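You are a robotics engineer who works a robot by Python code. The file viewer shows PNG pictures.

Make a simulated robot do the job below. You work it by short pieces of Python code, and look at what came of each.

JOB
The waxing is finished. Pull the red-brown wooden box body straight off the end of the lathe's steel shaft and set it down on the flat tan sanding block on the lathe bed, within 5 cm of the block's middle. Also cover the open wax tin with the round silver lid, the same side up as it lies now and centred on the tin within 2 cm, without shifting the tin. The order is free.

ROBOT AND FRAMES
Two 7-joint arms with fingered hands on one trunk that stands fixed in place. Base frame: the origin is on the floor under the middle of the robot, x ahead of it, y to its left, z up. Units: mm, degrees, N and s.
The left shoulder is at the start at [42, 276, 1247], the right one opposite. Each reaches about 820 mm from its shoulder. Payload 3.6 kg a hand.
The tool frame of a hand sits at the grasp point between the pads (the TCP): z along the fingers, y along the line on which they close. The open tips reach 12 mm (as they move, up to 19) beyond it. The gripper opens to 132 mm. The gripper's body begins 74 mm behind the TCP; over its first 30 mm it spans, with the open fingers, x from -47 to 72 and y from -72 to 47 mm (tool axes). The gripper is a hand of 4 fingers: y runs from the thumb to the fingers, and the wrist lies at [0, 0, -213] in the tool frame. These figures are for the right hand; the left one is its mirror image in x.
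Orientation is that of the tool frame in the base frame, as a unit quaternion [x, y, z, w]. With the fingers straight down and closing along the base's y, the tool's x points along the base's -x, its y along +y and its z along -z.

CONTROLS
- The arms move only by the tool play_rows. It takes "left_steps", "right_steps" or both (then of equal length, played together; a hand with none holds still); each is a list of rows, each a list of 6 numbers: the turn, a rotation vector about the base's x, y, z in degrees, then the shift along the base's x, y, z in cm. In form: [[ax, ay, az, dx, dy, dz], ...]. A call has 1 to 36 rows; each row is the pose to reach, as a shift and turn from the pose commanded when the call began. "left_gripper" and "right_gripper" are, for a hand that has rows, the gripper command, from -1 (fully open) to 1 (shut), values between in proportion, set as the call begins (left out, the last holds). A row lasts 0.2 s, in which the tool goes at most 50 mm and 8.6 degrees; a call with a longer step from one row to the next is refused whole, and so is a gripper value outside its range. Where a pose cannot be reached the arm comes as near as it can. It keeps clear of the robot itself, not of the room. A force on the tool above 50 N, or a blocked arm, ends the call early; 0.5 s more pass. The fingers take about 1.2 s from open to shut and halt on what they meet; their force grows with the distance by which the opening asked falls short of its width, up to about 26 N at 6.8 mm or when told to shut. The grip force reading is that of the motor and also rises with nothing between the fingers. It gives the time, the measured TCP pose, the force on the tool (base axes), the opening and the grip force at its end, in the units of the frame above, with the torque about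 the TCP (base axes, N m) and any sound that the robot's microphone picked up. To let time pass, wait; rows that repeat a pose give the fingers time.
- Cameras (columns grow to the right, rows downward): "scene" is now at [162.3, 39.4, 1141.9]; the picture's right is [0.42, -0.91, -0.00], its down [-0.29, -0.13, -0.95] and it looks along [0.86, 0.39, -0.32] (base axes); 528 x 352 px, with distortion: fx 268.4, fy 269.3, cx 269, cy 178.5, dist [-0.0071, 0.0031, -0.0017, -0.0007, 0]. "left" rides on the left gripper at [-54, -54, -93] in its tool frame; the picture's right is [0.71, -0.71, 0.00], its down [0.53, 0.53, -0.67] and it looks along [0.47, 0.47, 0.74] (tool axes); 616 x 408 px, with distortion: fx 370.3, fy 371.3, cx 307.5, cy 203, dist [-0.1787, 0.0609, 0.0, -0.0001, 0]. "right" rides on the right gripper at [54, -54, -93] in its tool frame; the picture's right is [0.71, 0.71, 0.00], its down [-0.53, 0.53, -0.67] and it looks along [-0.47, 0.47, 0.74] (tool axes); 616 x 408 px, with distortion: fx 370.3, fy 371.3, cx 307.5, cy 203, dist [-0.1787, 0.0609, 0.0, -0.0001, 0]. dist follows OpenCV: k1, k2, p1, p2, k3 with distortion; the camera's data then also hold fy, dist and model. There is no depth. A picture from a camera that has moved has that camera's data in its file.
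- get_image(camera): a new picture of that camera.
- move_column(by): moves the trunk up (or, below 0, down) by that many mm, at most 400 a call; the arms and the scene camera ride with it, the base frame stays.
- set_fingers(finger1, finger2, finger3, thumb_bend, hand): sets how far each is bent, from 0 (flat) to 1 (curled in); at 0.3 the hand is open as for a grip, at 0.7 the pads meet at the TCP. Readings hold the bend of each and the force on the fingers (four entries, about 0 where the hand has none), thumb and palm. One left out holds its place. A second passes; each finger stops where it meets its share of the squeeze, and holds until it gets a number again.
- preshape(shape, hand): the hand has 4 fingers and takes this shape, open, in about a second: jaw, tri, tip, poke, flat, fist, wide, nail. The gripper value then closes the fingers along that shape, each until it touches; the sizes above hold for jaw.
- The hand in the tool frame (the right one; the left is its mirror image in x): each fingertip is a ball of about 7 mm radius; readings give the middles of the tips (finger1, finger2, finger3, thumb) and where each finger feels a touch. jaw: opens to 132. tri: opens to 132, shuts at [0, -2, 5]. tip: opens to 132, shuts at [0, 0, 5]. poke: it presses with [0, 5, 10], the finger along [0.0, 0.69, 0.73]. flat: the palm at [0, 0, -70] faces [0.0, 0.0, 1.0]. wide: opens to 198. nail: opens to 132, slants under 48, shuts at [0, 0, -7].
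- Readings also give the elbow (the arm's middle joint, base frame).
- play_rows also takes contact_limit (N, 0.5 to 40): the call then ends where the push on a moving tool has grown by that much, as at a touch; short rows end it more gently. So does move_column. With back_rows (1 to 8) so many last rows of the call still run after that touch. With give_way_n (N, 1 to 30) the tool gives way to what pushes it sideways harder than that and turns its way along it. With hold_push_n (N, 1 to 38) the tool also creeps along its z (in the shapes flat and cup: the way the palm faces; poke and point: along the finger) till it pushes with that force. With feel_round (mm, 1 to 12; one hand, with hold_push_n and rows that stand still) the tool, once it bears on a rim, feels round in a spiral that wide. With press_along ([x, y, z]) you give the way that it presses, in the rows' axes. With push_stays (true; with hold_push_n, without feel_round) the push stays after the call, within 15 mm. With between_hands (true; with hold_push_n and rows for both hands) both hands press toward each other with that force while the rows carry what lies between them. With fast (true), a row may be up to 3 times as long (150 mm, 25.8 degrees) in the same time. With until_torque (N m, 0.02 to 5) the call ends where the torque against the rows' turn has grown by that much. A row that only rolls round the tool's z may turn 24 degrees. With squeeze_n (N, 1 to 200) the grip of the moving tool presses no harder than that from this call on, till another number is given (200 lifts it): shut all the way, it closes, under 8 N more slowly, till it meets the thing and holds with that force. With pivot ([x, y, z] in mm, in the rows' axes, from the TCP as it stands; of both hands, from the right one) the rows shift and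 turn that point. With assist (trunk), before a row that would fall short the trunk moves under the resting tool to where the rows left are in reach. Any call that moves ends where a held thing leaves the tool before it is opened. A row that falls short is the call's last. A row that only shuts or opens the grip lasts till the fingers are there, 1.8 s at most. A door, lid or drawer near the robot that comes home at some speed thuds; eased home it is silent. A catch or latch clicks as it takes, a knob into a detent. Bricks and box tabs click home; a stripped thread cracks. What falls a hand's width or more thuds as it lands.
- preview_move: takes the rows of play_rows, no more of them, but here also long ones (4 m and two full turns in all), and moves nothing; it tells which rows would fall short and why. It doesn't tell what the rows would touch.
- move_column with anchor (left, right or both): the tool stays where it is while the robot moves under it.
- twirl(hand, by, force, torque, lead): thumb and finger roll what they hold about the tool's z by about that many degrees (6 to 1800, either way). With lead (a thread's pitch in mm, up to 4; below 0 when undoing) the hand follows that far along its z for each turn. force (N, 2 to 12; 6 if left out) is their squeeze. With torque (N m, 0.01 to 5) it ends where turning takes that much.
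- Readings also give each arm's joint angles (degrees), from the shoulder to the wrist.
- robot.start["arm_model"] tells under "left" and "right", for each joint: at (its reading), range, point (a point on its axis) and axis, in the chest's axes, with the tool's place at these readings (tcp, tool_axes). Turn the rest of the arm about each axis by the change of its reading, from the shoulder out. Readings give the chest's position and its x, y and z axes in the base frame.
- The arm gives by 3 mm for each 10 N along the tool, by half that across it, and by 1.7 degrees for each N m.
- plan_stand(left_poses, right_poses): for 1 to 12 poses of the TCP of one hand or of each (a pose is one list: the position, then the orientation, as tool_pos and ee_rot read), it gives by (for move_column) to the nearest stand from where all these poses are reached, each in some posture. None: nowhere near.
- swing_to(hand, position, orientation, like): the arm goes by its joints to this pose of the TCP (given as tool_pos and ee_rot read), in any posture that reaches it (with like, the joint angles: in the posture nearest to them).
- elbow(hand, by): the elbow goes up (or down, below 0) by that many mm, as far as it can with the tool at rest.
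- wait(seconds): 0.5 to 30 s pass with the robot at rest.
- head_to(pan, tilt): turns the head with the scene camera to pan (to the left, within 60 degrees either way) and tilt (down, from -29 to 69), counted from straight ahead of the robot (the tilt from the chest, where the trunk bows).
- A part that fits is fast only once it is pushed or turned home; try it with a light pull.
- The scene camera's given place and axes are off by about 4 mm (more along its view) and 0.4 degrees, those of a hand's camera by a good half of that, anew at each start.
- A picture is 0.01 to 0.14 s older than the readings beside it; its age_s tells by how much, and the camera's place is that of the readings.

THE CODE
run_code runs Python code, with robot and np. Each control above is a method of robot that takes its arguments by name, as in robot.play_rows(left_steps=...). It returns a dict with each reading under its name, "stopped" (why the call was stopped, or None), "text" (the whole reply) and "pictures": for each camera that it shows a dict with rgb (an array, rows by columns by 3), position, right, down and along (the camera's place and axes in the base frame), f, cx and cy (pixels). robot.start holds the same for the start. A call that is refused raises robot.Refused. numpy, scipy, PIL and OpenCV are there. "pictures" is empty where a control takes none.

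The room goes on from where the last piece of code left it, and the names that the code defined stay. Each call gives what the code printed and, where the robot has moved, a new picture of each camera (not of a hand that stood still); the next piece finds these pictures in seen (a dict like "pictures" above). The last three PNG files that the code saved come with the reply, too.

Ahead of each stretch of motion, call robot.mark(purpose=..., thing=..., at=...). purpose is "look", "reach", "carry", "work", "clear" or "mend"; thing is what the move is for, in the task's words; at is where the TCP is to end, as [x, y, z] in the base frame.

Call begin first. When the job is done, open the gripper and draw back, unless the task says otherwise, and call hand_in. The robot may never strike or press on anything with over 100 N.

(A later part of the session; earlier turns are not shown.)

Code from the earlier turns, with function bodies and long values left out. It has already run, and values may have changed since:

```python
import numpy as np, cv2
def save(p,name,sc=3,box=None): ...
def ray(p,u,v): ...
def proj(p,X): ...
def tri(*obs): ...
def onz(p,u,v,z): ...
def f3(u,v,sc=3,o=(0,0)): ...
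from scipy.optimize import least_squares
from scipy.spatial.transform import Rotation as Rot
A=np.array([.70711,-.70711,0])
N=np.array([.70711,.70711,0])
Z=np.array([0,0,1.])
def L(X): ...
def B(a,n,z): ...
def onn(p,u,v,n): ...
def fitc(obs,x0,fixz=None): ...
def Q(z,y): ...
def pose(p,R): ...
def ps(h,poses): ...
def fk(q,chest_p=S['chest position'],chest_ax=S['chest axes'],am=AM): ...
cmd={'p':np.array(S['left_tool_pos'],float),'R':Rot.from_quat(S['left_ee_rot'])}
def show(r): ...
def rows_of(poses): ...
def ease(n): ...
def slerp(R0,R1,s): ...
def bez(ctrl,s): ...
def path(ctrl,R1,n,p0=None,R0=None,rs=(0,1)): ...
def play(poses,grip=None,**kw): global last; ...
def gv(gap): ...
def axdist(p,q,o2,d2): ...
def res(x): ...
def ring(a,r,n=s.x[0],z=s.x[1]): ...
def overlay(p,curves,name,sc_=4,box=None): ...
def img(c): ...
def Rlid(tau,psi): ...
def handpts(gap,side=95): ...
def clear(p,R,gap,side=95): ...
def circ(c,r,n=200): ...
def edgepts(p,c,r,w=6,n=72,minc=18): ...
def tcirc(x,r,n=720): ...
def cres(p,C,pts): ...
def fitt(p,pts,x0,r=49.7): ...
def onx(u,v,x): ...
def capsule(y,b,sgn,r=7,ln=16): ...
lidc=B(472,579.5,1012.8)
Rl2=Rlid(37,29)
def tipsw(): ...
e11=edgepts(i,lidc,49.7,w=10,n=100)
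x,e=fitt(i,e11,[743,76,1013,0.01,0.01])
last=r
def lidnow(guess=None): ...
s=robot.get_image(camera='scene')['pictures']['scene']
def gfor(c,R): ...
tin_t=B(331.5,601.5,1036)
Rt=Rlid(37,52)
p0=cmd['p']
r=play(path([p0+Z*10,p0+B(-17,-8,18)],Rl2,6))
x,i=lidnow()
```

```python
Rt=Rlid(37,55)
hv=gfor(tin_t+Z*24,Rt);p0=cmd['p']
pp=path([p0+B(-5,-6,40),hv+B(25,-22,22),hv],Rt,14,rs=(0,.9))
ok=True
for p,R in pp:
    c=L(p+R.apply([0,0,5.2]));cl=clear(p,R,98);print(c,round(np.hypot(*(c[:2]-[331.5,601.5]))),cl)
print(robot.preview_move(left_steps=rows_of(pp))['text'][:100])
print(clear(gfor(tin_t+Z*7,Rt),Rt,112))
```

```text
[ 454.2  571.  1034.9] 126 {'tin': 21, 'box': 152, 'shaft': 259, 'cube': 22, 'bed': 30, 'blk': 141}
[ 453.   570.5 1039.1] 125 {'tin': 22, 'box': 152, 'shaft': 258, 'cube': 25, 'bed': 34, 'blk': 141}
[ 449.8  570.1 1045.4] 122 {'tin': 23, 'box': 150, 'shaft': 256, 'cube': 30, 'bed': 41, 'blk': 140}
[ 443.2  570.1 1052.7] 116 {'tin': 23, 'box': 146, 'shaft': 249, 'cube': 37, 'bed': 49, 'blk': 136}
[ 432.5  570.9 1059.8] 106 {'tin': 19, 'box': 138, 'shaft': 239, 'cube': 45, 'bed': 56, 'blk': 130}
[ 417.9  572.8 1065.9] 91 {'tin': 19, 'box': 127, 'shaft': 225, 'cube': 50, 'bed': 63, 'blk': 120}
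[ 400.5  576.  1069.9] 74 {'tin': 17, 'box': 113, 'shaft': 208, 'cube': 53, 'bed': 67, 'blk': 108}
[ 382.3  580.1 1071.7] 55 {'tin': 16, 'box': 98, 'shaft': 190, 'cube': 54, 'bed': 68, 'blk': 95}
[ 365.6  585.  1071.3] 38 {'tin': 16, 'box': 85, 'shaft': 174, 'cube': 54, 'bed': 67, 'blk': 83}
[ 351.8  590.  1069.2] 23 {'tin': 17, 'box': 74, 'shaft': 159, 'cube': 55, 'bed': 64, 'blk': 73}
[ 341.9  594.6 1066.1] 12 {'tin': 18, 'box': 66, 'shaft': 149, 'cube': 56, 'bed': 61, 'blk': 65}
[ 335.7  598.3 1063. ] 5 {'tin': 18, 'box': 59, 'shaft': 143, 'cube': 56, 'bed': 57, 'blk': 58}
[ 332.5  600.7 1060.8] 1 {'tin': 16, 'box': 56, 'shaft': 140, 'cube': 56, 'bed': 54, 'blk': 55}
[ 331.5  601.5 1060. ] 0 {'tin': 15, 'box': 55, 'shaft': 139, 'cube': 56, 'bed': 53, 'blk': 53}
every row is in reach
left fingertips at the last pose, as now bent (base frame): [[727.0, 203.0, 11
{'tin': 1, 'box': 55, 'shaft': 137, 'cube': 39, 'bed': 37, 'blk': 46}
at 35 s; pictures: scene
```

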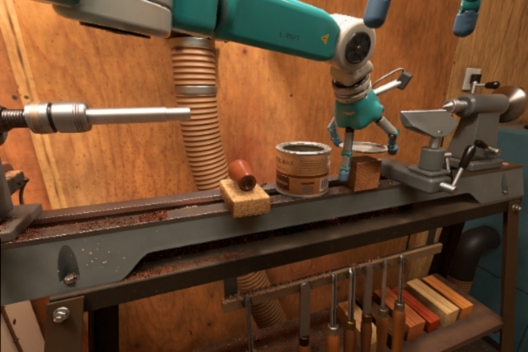

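```python
r=play(pp)
print([l for l in r['text'].split('\n') if 'touch' in l or 'sound' in l])
x,i=lidnow();xl=x
rr=robot.get_image(camera='right')['pictures']['right'];ss=robot.get_image(camera='scene')['pictures']['scene']
save(i,'a.png',3,(150,0,520,360));save(rr,'b.png',7,(200,220,380,370));save(ss,'c.png',10,(255,110,355,205))
```

```text
stopped None t 37.9
  tool_pos [656.4, 190.1, 1063.4]
  ee_rot [-0.082, 0.945, 0.027, 0.316]
  contact_force [0.7, -0.2, 0.6]
  wrist_torque [0.01, 0.0, 0.02]
  finger_gap 94.4
  grasp_force 1.9
  fingertips [[-95.3, 0.1, -7.7], [-0.1, 54.4, 4.7], [94.4, 0.1, -6.7], [0.5, -52.8, 5.9]]
  finger forces [0.0, 1.9, 0.0, 0.0, 1.9, 0.0]
  joint angles [93.5, 42.9, -91.6, 79.5, -114.1, 62.8, -13.9]
  elbow [337.0, 376.6, 1297.2]
  lathe [ 329.7  598.6 1063.4] err [-0.3 -0.3 -0.8] F lathe [0.6 0.4 0.6]
['left_touch: [-, [0.4, 49.0, 5.3], -, [0.0, -47.3, 5.7]]']
lid [ 331.1  603.5 1056.5] tilt [-0.3  0.7] in tool [0.3 1.7 8.4] 0.24 63
at 38 s; pictures: scene, left, a.png, b.png, c.png
```

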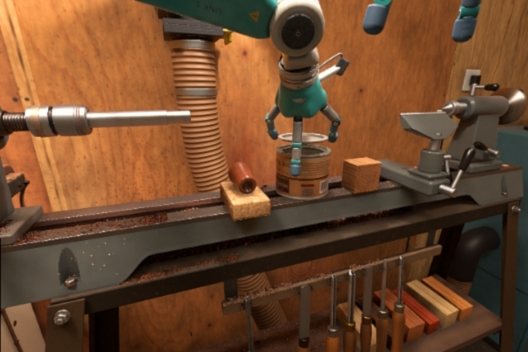

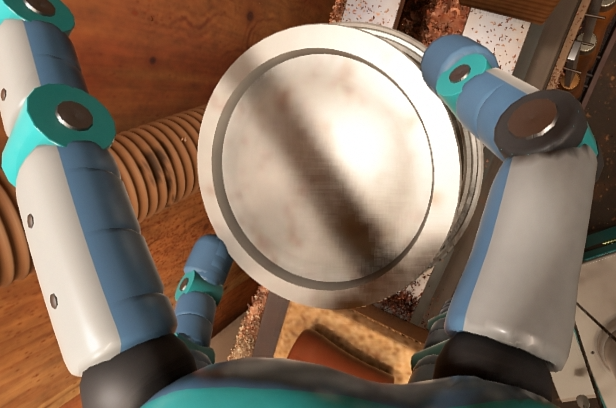

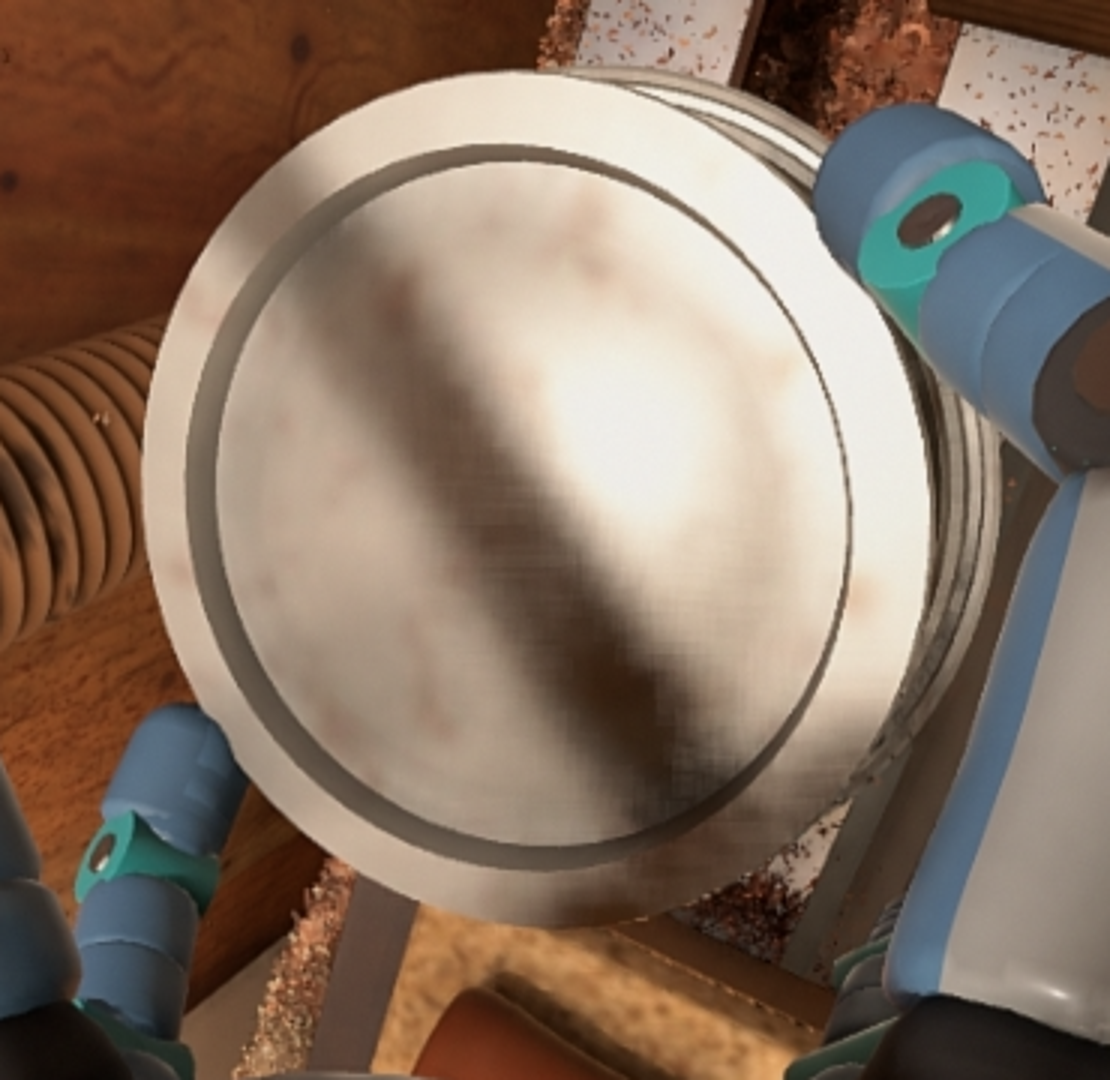

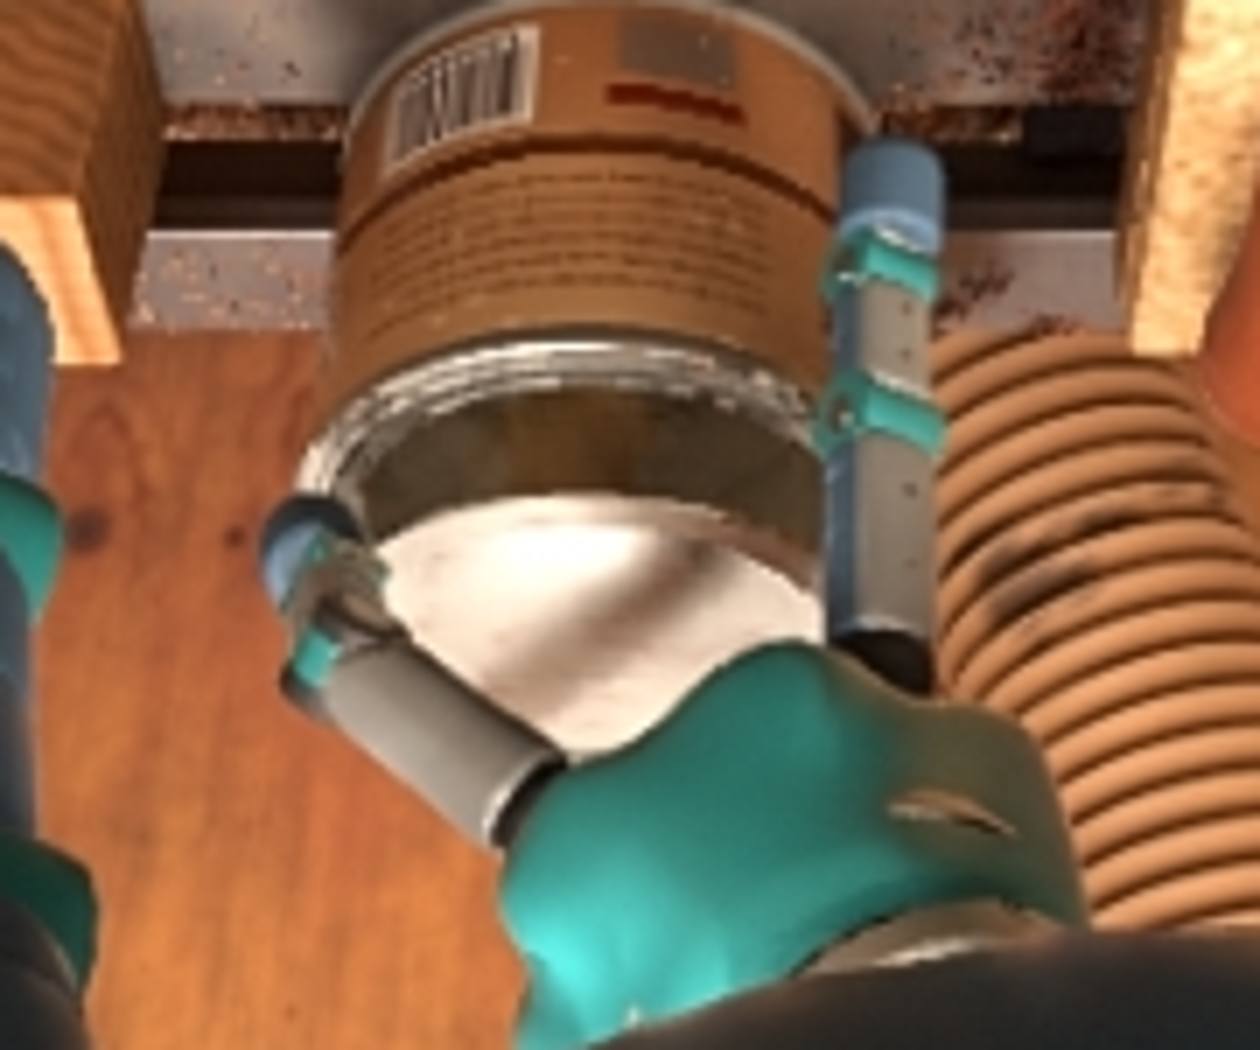

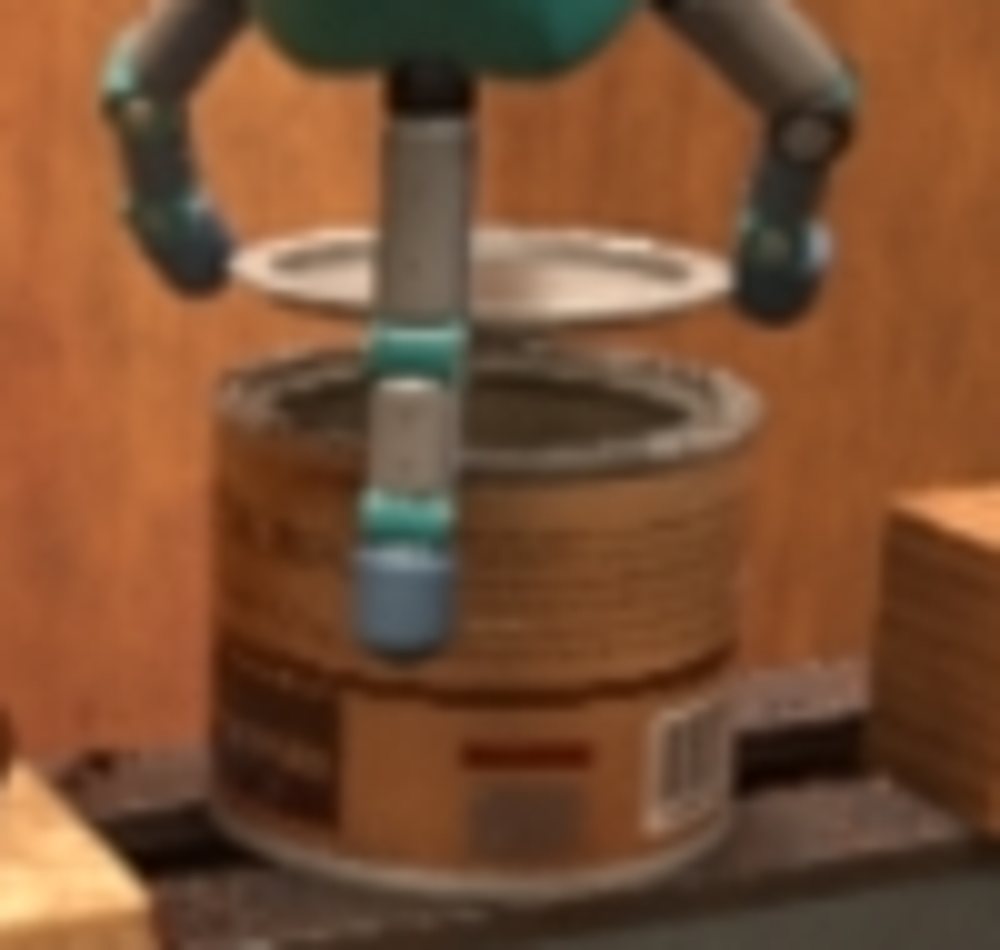

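```python
lid_h=[q for q in edgepts(i,xl[:3],49.7,w=4,n=100)]
rr_=np.abs(cres(i,tcirc(xl,49.7),lid_h));lid_h=[q for q,d in zip(lid_h,rr_) if d<.7]
tin_h=[f3(*q,3,(150,0)) for q in [(560,68),(620,66),(700,79),(770,104),(828,140),(1000,440),(1000,520),(985,610),(950,690),(900,757),(860,793)]]
lid_r2=[f3(*q,7,(200,220)) for q in [(385,540),(450,510),(520,495),(590,491),(660,498),(740,522),(815,570)]]
tin_r2=[f3(*q,7,(200,220)) for q in [(300,490),(330,430),(400,372),(480,342),(580,328),(680,338),(760,366),(815,400)]]
lid_s2=[f3(*q,10,(255,110)) for q in [(232,264),(300,238),(370,229),(520,229),(620,238),(700,257),(735,285),(680,308),(600,322),(500,326),(360,313),(280,294)]]
tin_s2=[f3(*q,10,(255,110)) for q in [(216,400),(270,362),(350,346),(520,338),(640,350),(730,375),(766,410),(720,452),(620,475),(500,478),(340,462),(250,435)]]
def jres(x):
    lc,lr,tc,tr=x[:3],x[3],x[4:7],x[7];r=[]
    for k,(p,lp,tp,w) in enumerate([(i,lid_h[::3],tin_h,1/.5),(rr,lid_r2,tin_r2,1/.5),(ss,lid_s2,tin_s2,1/.4)]):
        p2=dict(p);p2['position']=p['position']+x[8+3*k:11+3*k]
        r+=list(np.array(cres(p2,circ(lc,lr,720),lp))*w)+list(np.array(cres(p2,circ(tc,tr,720),tp))*w)
    r+=list(x[8:11]/1.5)+list(x[11:14]/3)+list(x[14:17]/4)
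    Rm=Rot.from_quat(last['left_ee_rot']);r+=list((lc-(np.array(last['left_tool_pos'])+Rm.apply([0,.6,5.4])))/1.0)
    return np.array(r)
x0=np.r_[xl[:3],49,tin_t,54.5,np.zeros(9)]
s=least_squares(jres,x0,diff_step=None,x_scale=1.0);x=s.x
print('lid',L(x[:3]),x[3],'tin',L(x[4:7]),x[7],'offset tin-lid',L(x[4:7]-x[:3]),x[8:],np.sqrt(np.mean(s.fun**2)))
print(np.sqrt(np.diag(np.linalg.inv(s.jac.T@s.jac)))[:8])
xj=x
```

```text
lid [ 331.3  601.8 1059.2] 48.284674902874556 tin [ 332.   600.8 1033.1] 54.10800879153323 offset tin-lid [  0.7  -1.  -26.1] [-0.8  0.3 -0.3 -1.3 -0.8  2.2  3.3 -1.5 -2.7] 1.1276031988831972
[0.8 0.8 0.8 0.4 0.8 0.8 0.9 0.4]
at 38 s; pictures: none, as the robot has not moved
```

```python
p0=cmd['p'].copy();off=B(.7,-1,0)
dz=[3,7,11,13.5,15,16,17,18,19,20,21,22,23];fr=[.3,.65,1]+[1]*20
pp=[(p0+off*f-Z*d,Rt) for d,f in zip(dz,fr)]
r=play(pp,contact_limit=1.5)
print([l for l in r['text'].split('\n') if 'touch' in l or 'sound' in l])
x,i=lidnow()
ss=robot.get_image(camera='scene')['pictures']['scene'];save(ss,'c.png',10,(255,110,355,205))
```

```text
stopped stopped in row 11 (left hand): the force on the tool changed by as much as was asked; the commanded pose now lies on the row's line, as far along as the tool got t 40.7
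  tool_pos [657.4, 189.6, 1045.8]
  ee_rot [-0.082, 0.944, 0.027, 0.318]
  contact_force [0.3, -0.1, 1.0]
  wrist_torque [-0.05, -0.03, -0.03]
  finger_gap 94.5
  grasp_force 1.8
  fingertips [[-95.3, 0.1, -7.7], [-0.1, 54.4, 4.7], [93.4, -0.3, -6.5], [0.1, -53.8, 6.2]]
  finger forces [0.0, 1.5, 0.1, 0.0, 2.4, 0.1]
  joint angles [91.9, 42.2, -92.1, 79.3, -115.8, 61.6, -12.6]
  elbow [335.5, 371.8, 1292.2]
  lathe [ 330.8  598.9 1045.8] err [0. 0. 0.] F lathe [0.3 0.1 1. ]
['left_touch: [-, [-0.3, 48.3, 4.6], -, [0.9, -50.0, 6.7]]']
lid [ 332.8  603.1 1042.2] tilt [-2.4  4.3] in tool [-1.5  0.7  5.7] 0.68 56
at 41 s; pictures: scene, left, c.png
```

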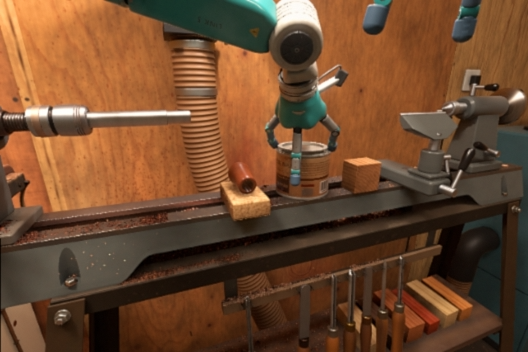

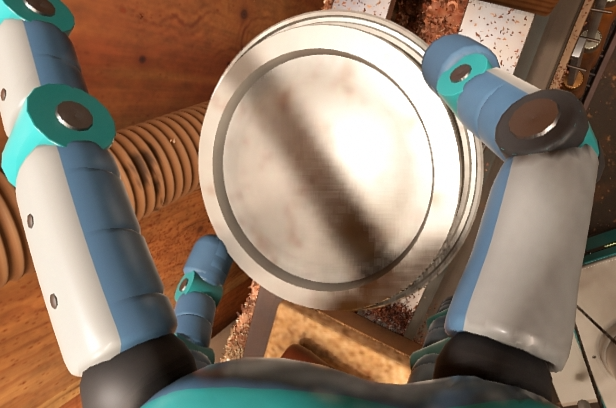

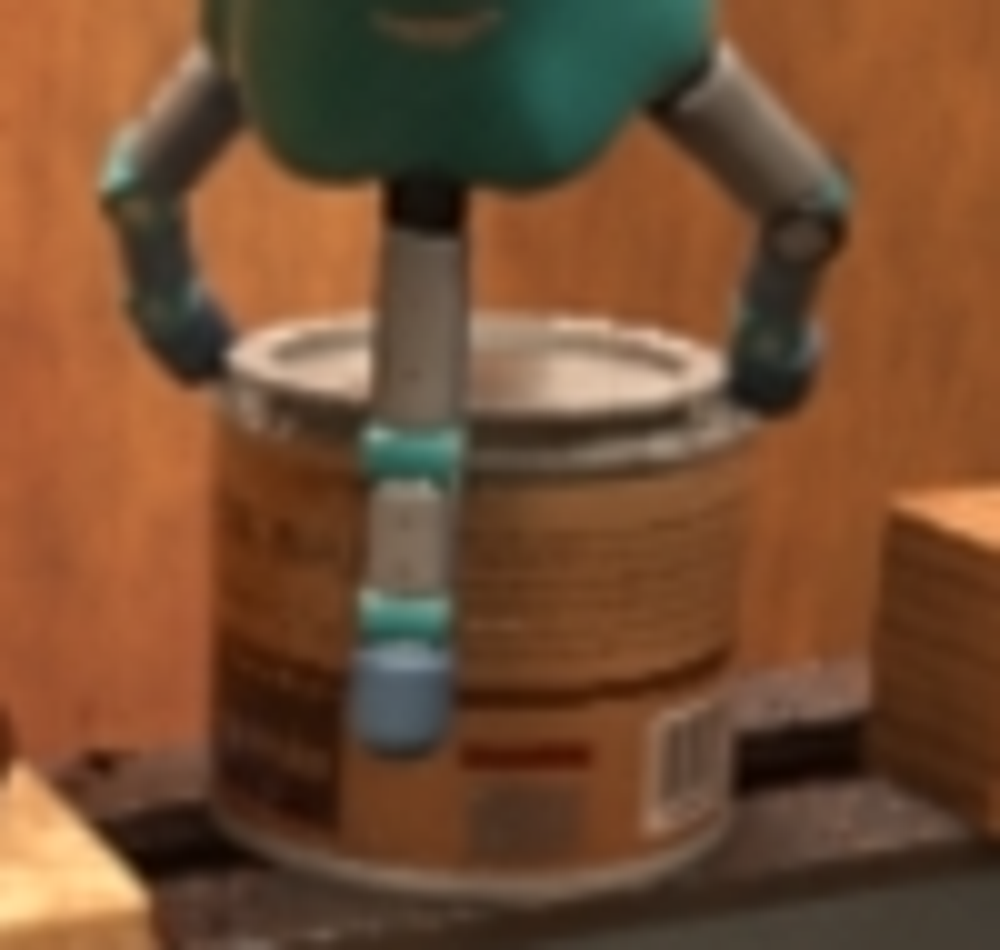

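```python
robot.mark(purpose='clear',thing='round silver lid',at=list(map(float,cmd['p']+Z*12)))
p0=cmd['p'].copy();R0=cmd['R']
r=play([(p0,R0),(p0,R0),(p0+Z*1,R0),(p0+Z*5,R0),(p0+Z*12,R0)],grip=gv(120))
print([l for l in r['text'].split('\n') if 'touch' in l or 'sound' in l])
i=robot.get_image(camera='left')['pictures']['left'];rr=robot.get_image(camera='right')['pictures']['right'];ss=robot.get_image(camera='scene')['pictures']['scene']
save(i,'a.png',3,(150,0,520,360));save(rr,'b.png',7,(200,220,380,370));save(ss,'c.png',10,(255,110,355,205))
```

```text
stopped None t 43.1
  tool_pos [655.7, 188.9, 1055.5]
  ee_rot [-0.081, 0.944, 0.027, 0.318]
  contact_force [-0.4, -0.3, -0.4]
  wrist_torque [-0.02, -0.04, -0.01]
  finger_gap 119.7
  grasp_force 0.1
  fingertips [[-96.9, 0.1, -8.7], [-0.1, 66.9, 4.9], [96.3, -0.1, -8.3], [0.2, -66.3, 5.1]]
  finger forces [0.0, 0.1, 0.0, 0.1, 0.1, 0.0]
  joint angles [92.9, 42.5, -91.6, 79.3, -114.7, 62.5, -13.5]
  elbow [337.8, 373.0, 1294.6]
  lathe [ 330.1  597.2 1055.5] err [-1.7 -0.7 -2.3] F lathe [-0.1 -0.5 -0.4]
[]
at 43 s; pictures: scene, left, a.png, b.png, c.png
```

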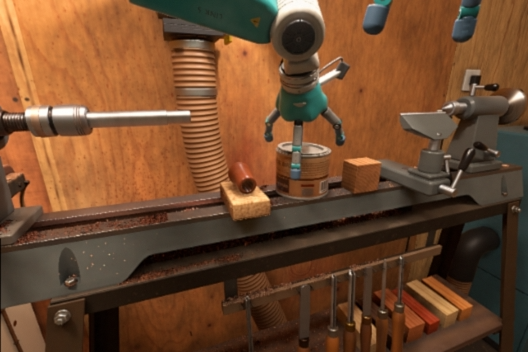

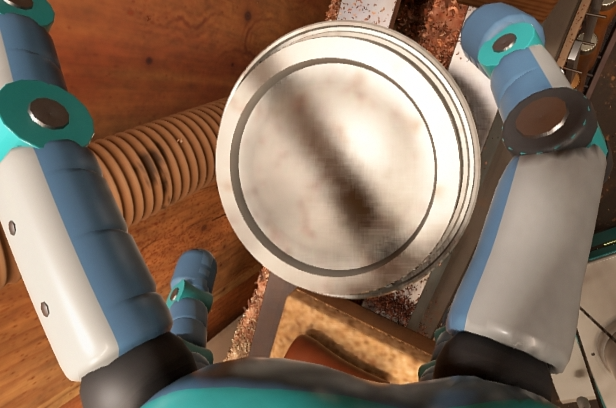

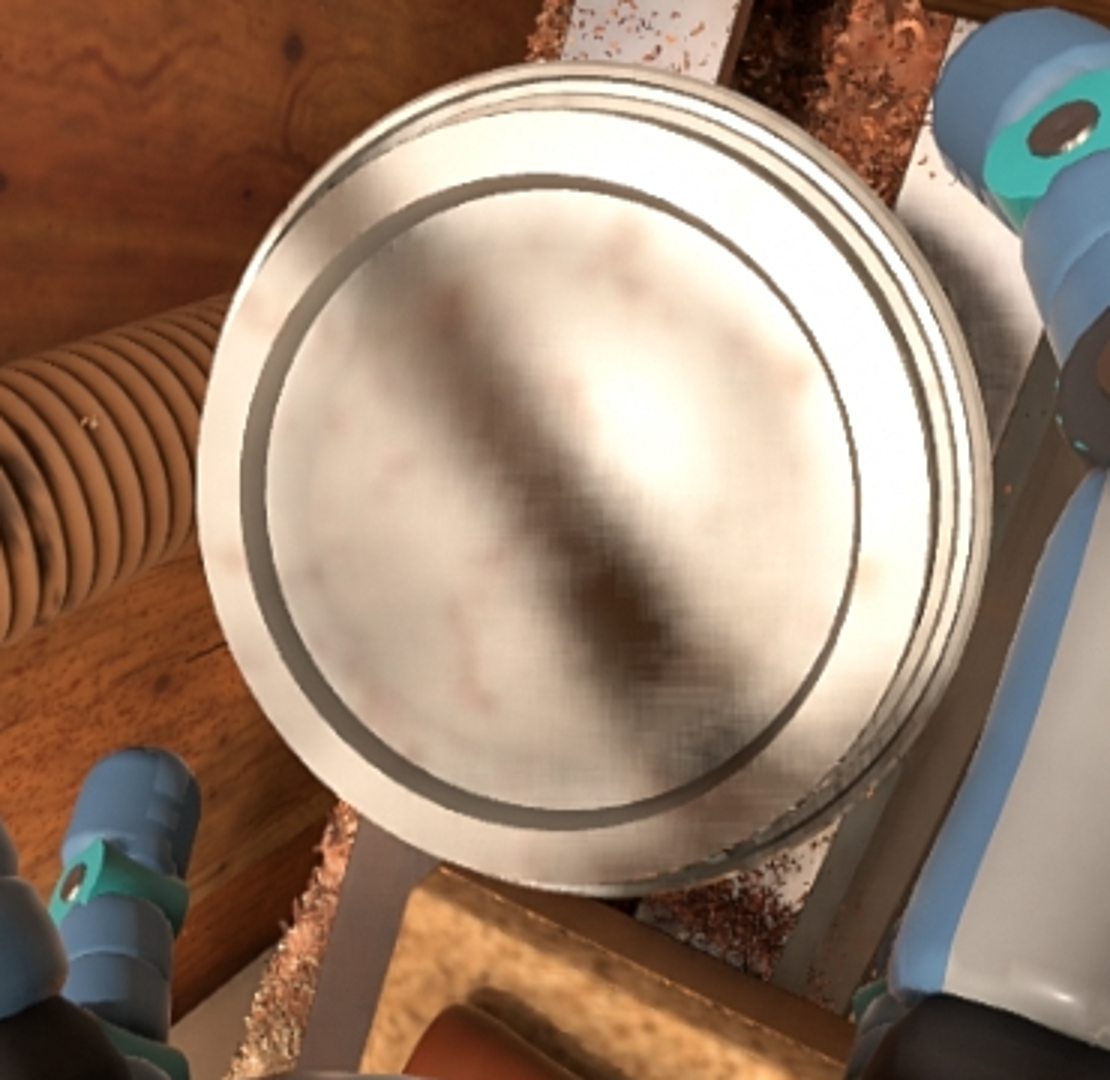

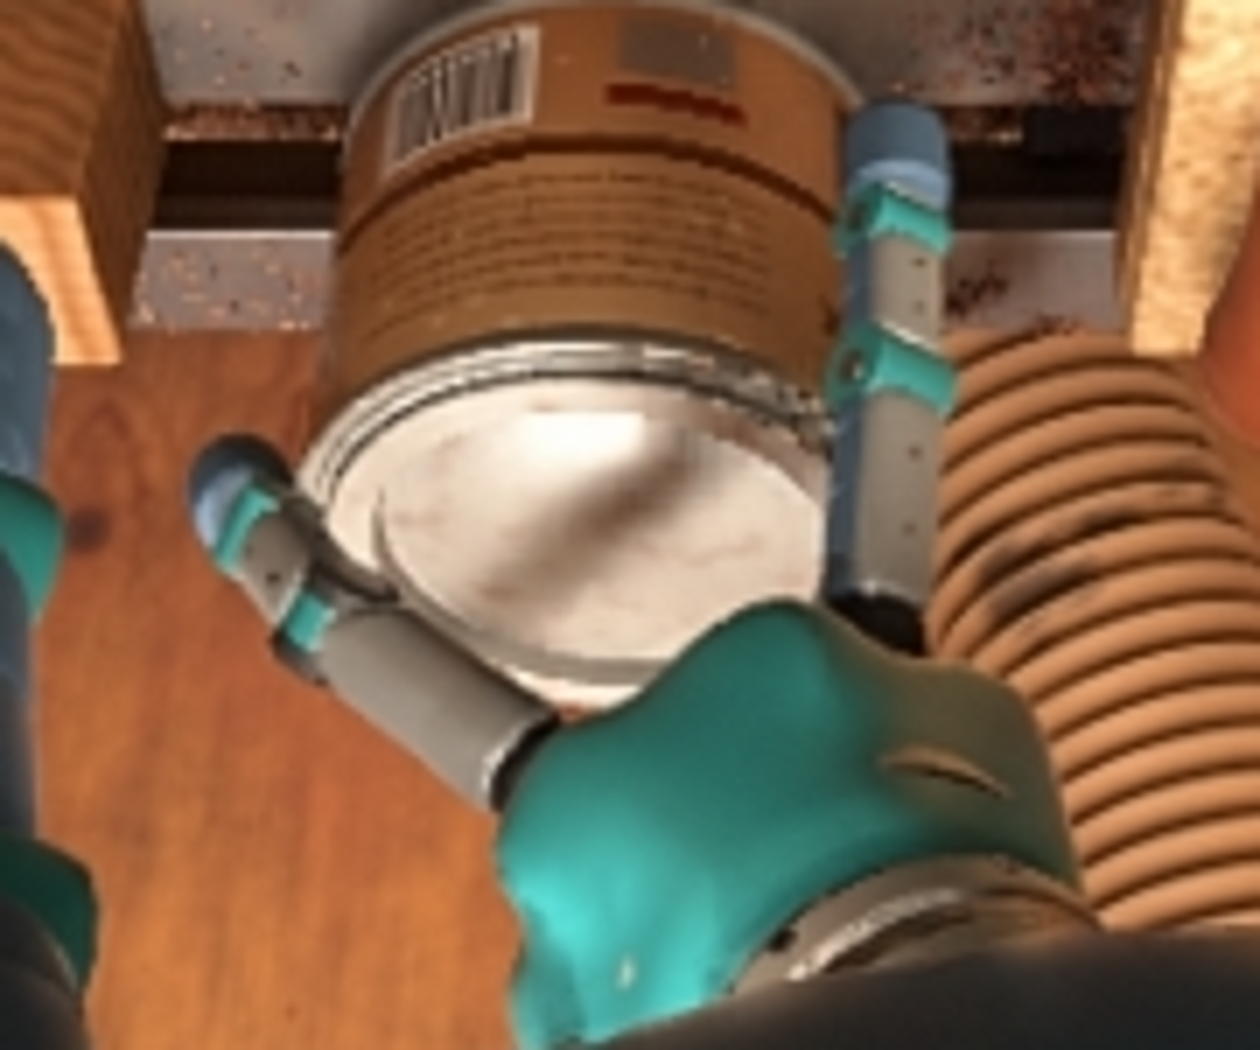

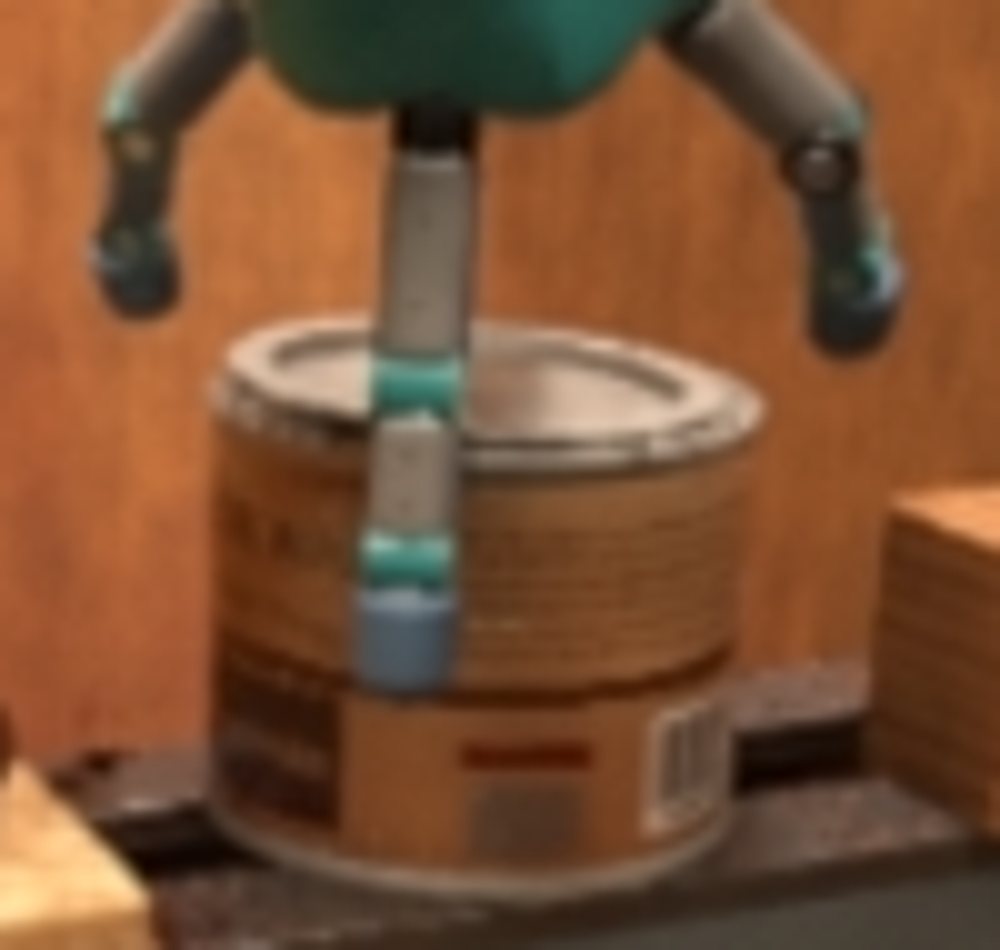

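```python
P12={'left':i,'right':rr,'scene':ss}
o3=(150,0)
lid12=[f3(*q,3,o3) for q in [(196,490),(207,385),(245,292),(320,195),(400,145),(470,120),(560,111),(650,122),(740,160),(820,228),(885,320),(922,420),(930,510),(918,610),(880,705),(815,790),(720,855),(600,885),(500,880),(410,850),(330,790),(260,700),(215,600)]]
tin12=[f3(*q,3,o3) for q in [(255,255),(320,172),(400,108),(490,70),(580,60),(680,74),(780,118),(870,188),(940,285),(980,390),(992,490),(980,600),(945,695),(885,778),(800,845),(700,885),(620,897)]]
xl,e=fitt(i,lid12,[*B(330,603,1038),0.03,0.03],48.3);n_=Rot.from_rotvec([xl[3],xl[4],0]).apply(Z)
print('lid',L(xl[:3]),'normal',np.round(L(n_),3).tolist(),np.degrees(np.arccos(n_[2])),e)
C=L(tcirc(xl,48.3));print('low',C[C[:,2].argmin()],'high',C[C[:,2].argmax()])
xt,e=fitt(i,tin12,[*tin_t,0.001,0.001],54.1);print('tin',L(xt[:3]),np.degrees(xt[3:]),e)
tipsw()
```

```text
lid [ 330.7  601.6 1040.6] normal [0.049, -0.018, 0.999] 2.983113000708493 0.522435491858208
low [ 375.8  584.6 1038. ] high [ 285.4  618.4 1043.1]
tin [ 331.3  601.2 1033.9] [-0.5 -0.4] 0.3103668316490345
tips [[ 371.4  656.  1121.1]
 [ 277.2  638.3 1051.6]
 [ 283.1  530.4 1003.8]
 [ 385.9  561.4 1051.4]] mid [ 331.6  599.8 1051.5]
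at 43 s; pictures: none, as the robot has not moved
```

```python
tips=tipsw();t2=tips[1];p0=cmd['p'].copy();R0=cmd['R']
u=A*np.cos(np.radians(158))+N*np.sin(np.radians(158));c=B(330.7,601.6,1044.5)
def at(rad,dz=0): return p0+(c+u*rad+Z*dz-t2)
pp=path([at(64,3),at(61),at(56)],R0,6)+[(at(r_),R0) for r_ in (55,54,53,52,52)]
robot.mark(purpose='work',thing='round silver lid',at=list(map(float,at(52))))
r=play(pp,contact_limit=3);tipsw()
print([l for l in r['text'].split('\n') if 'touch' in l or 'sound' in l])
i=robot.get_image(camera='left')['pictures']['left'];rr=robot.get_image(camera='right')['pictures']['right'];ss=robot.get_image(camera='scene')['pictures']['scene']
save(i,'a.png',3,(130,0,500,360));save(rr,'b.png',7,(200,220,380,370));save(ss,'c.png',10,(255,110,355,205))
```

```text
tips [[ 371.4  656.  1121.1]
 [ 277.2  638.3 1051.6]
 [ 283.1  530.4 1003.8]
 [ 385.9  561.4 1051.4]] mid [ 331.6  599.8 1051.5]
stopped None t 45.8
  tool_pos [647.4, 172.4, 1049.0]
  ee_rot [-0.082, 0.945, 0.028, 0.316]
  contact_force [-0.2, -0.4, -0.5]
  wrist_torque [0.01, -0.01, 0.02]
  finger_gap 119.8
  grasp_force 0.0
  fingertips [[-96.9, 0.1, -8.7], [-0.1, 66.9, 4.9], [96.3, -0.1, -8.3], [0.2, -66.3, 5.1]]
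  finger forces [0.1, 0.1, 0.0, 0.0, 0.1, 0.0]
  joint angles [92.8, 40.9, -91.8, 80.7, -116.1, 63.6, -10.4]
  elbow [339.4, 366.0, 1290.1]
  lathe [ 335.9  579.7 1049. ] err [-1.6 -1.3 -1.7] F lathe [ 0.1 -0.4 -0.5]
tips [[ 377.3  638.8 1114.2]
 [ 282.9  620.6 1045.2]
 [ 288.9  512.6  997.7]
 [ 391.8  544.  1044.7]] mid [ 337.3  582.3 1045. ]
[]
at 46 s; pictures: scene, left, a.png, b.png, c.png
```

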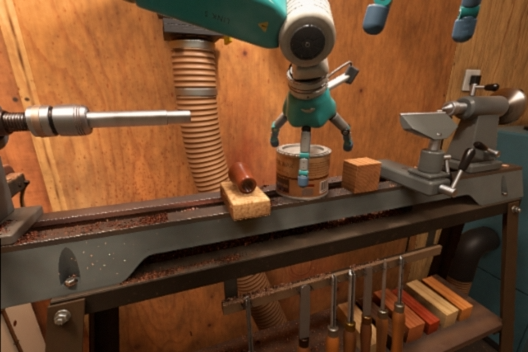

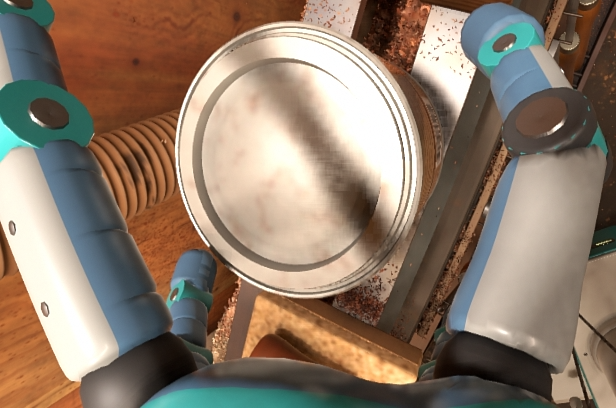

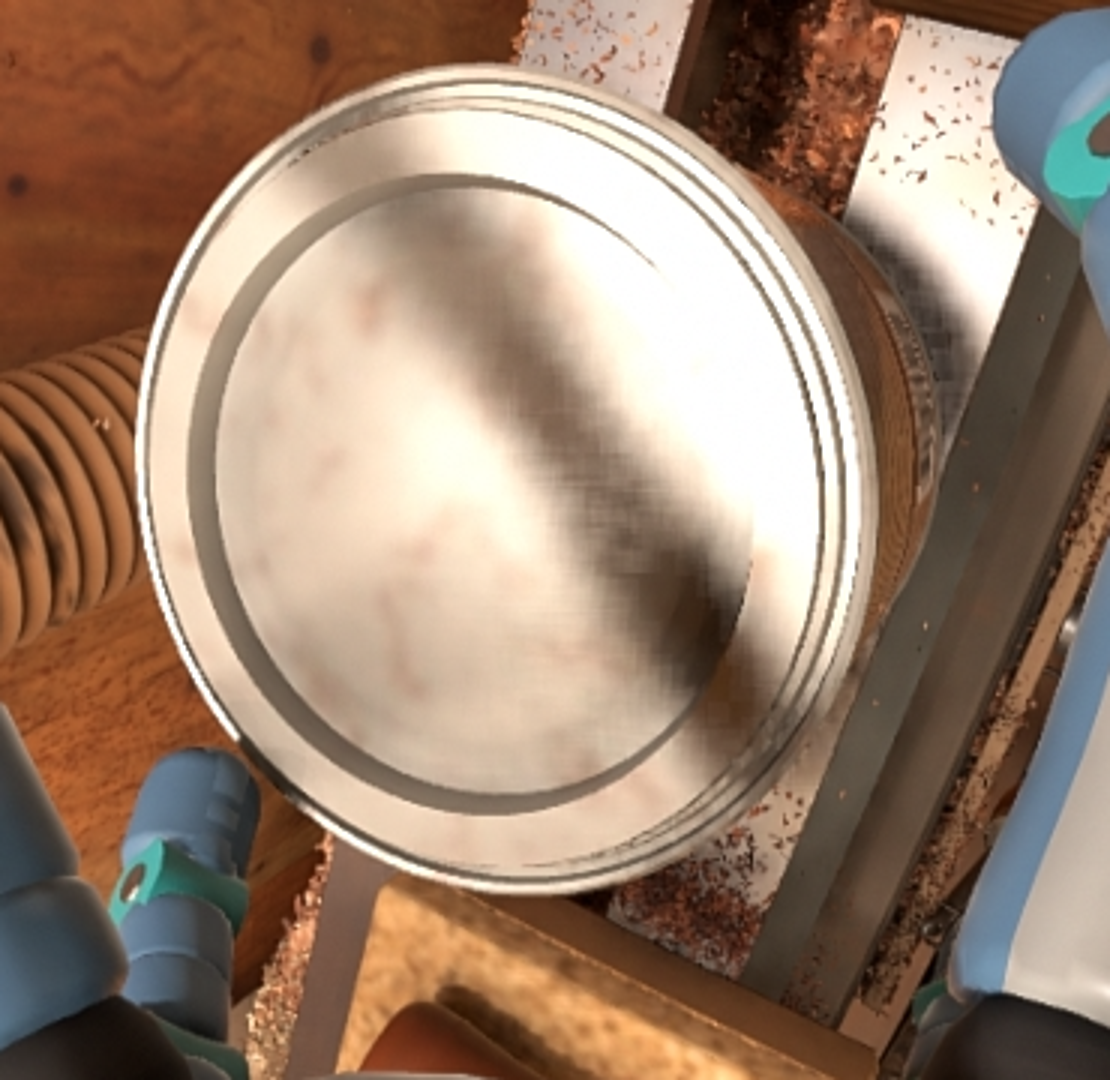

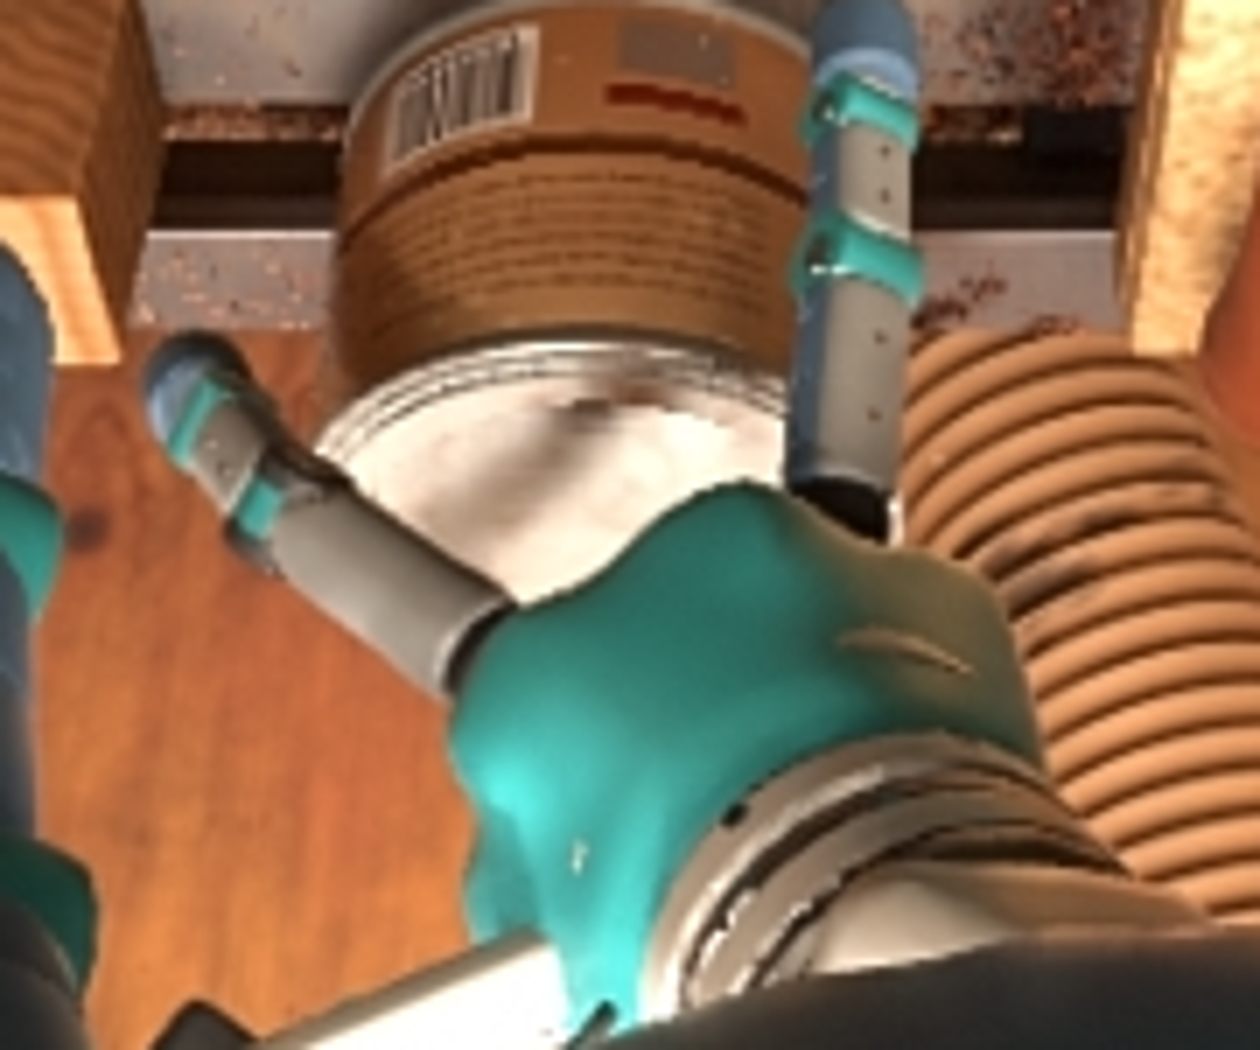

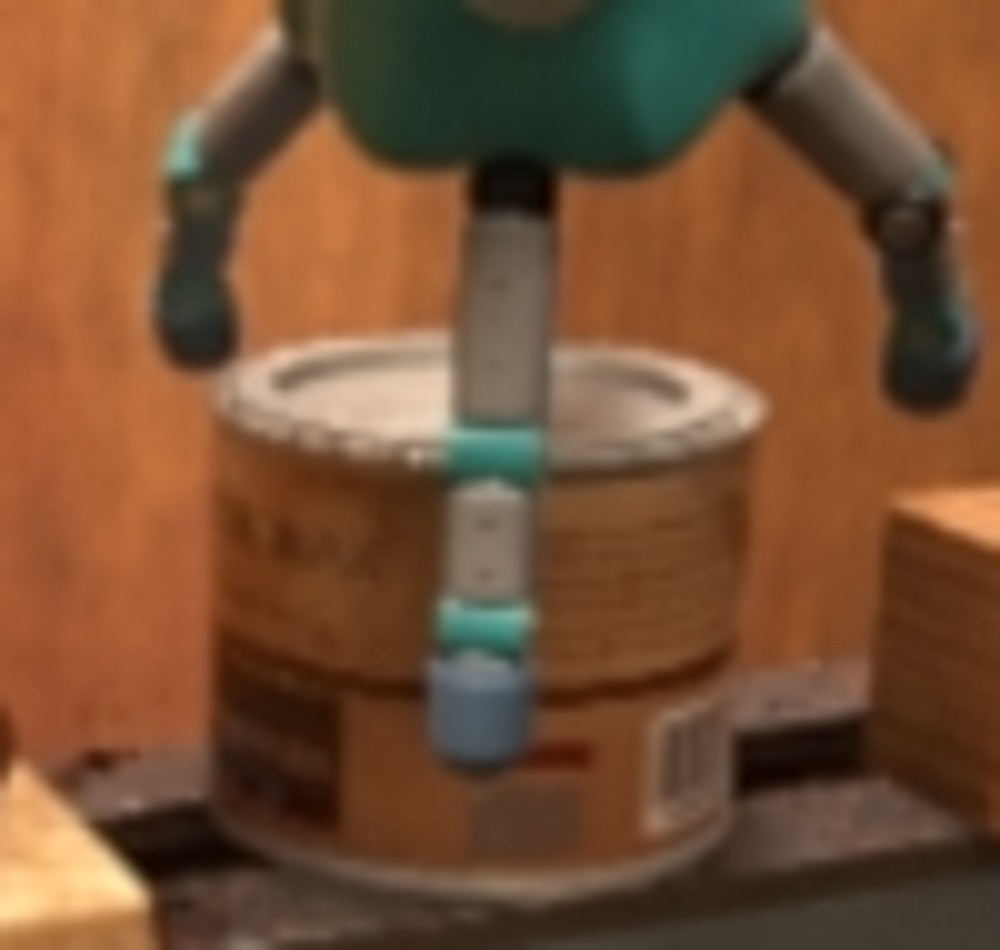

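```python
p0=cmd['p'].copy();e=np.array([565.,205,1180])
pp=path([p0+Z*70,e],cmd['R'],10)
robot.mark(purpose='clear',thing='round silver lid',at=list(map(float,e)))
r=play(pp,grip=-1)
i=robot.get_image(camera='left')['pictures']['left'];rr=robot.get_image(camera='right')['pictures']['right'];ss=robot.get_image(camera='scene')['pictures']['scene']
save(rr,'b.png',6,(140,190,430,330));save(ss,'c.png',8,(210,125,400,225))
overlay(i,[circ(B(331.3,601.2,1034),54.1),circ(B(331.3,601.2,1037),48.3),np.array([B(170,516,979),B(231,516,979),B(231,622,979),B(170,622,979),B(170,516,979)])],'a.png',3)
```

```text
stopped None t 48.3
  tool_pos [564.9, 205.6, 1180.5]
  ee_rot [-0.081, 0.945, 0.027, 0.317]
  contact_force [1.5, 0.4, 0.3]
  wrist_torque [-0.03, 0.02, -0.01]
  finger_gap 131.2
  grasp_force 0.0
  fingertips [[-96.9, 0.1, -8.7], [-0.6, 73.2, 5.4], [96.3, -0.1, -8.3], [-0.3, -73.4, 5.4]]
  finger forces [0.0, 0.1, 0.1, 0.0, 0.0, 0.0]
  joint angles [103.7, 58.2, -85.3, 103.6, -106.3, 76.7, -9.4]
  elbow [291.6, 430.9, 1370.0]
  lathe [ 254.1  544.8 1180.5] err [-0.1  0.6  0.5] F lathe [0.8 1.3 0.3]
at 48 s; pictures: scene, left, b.png, c.png, a.png
```

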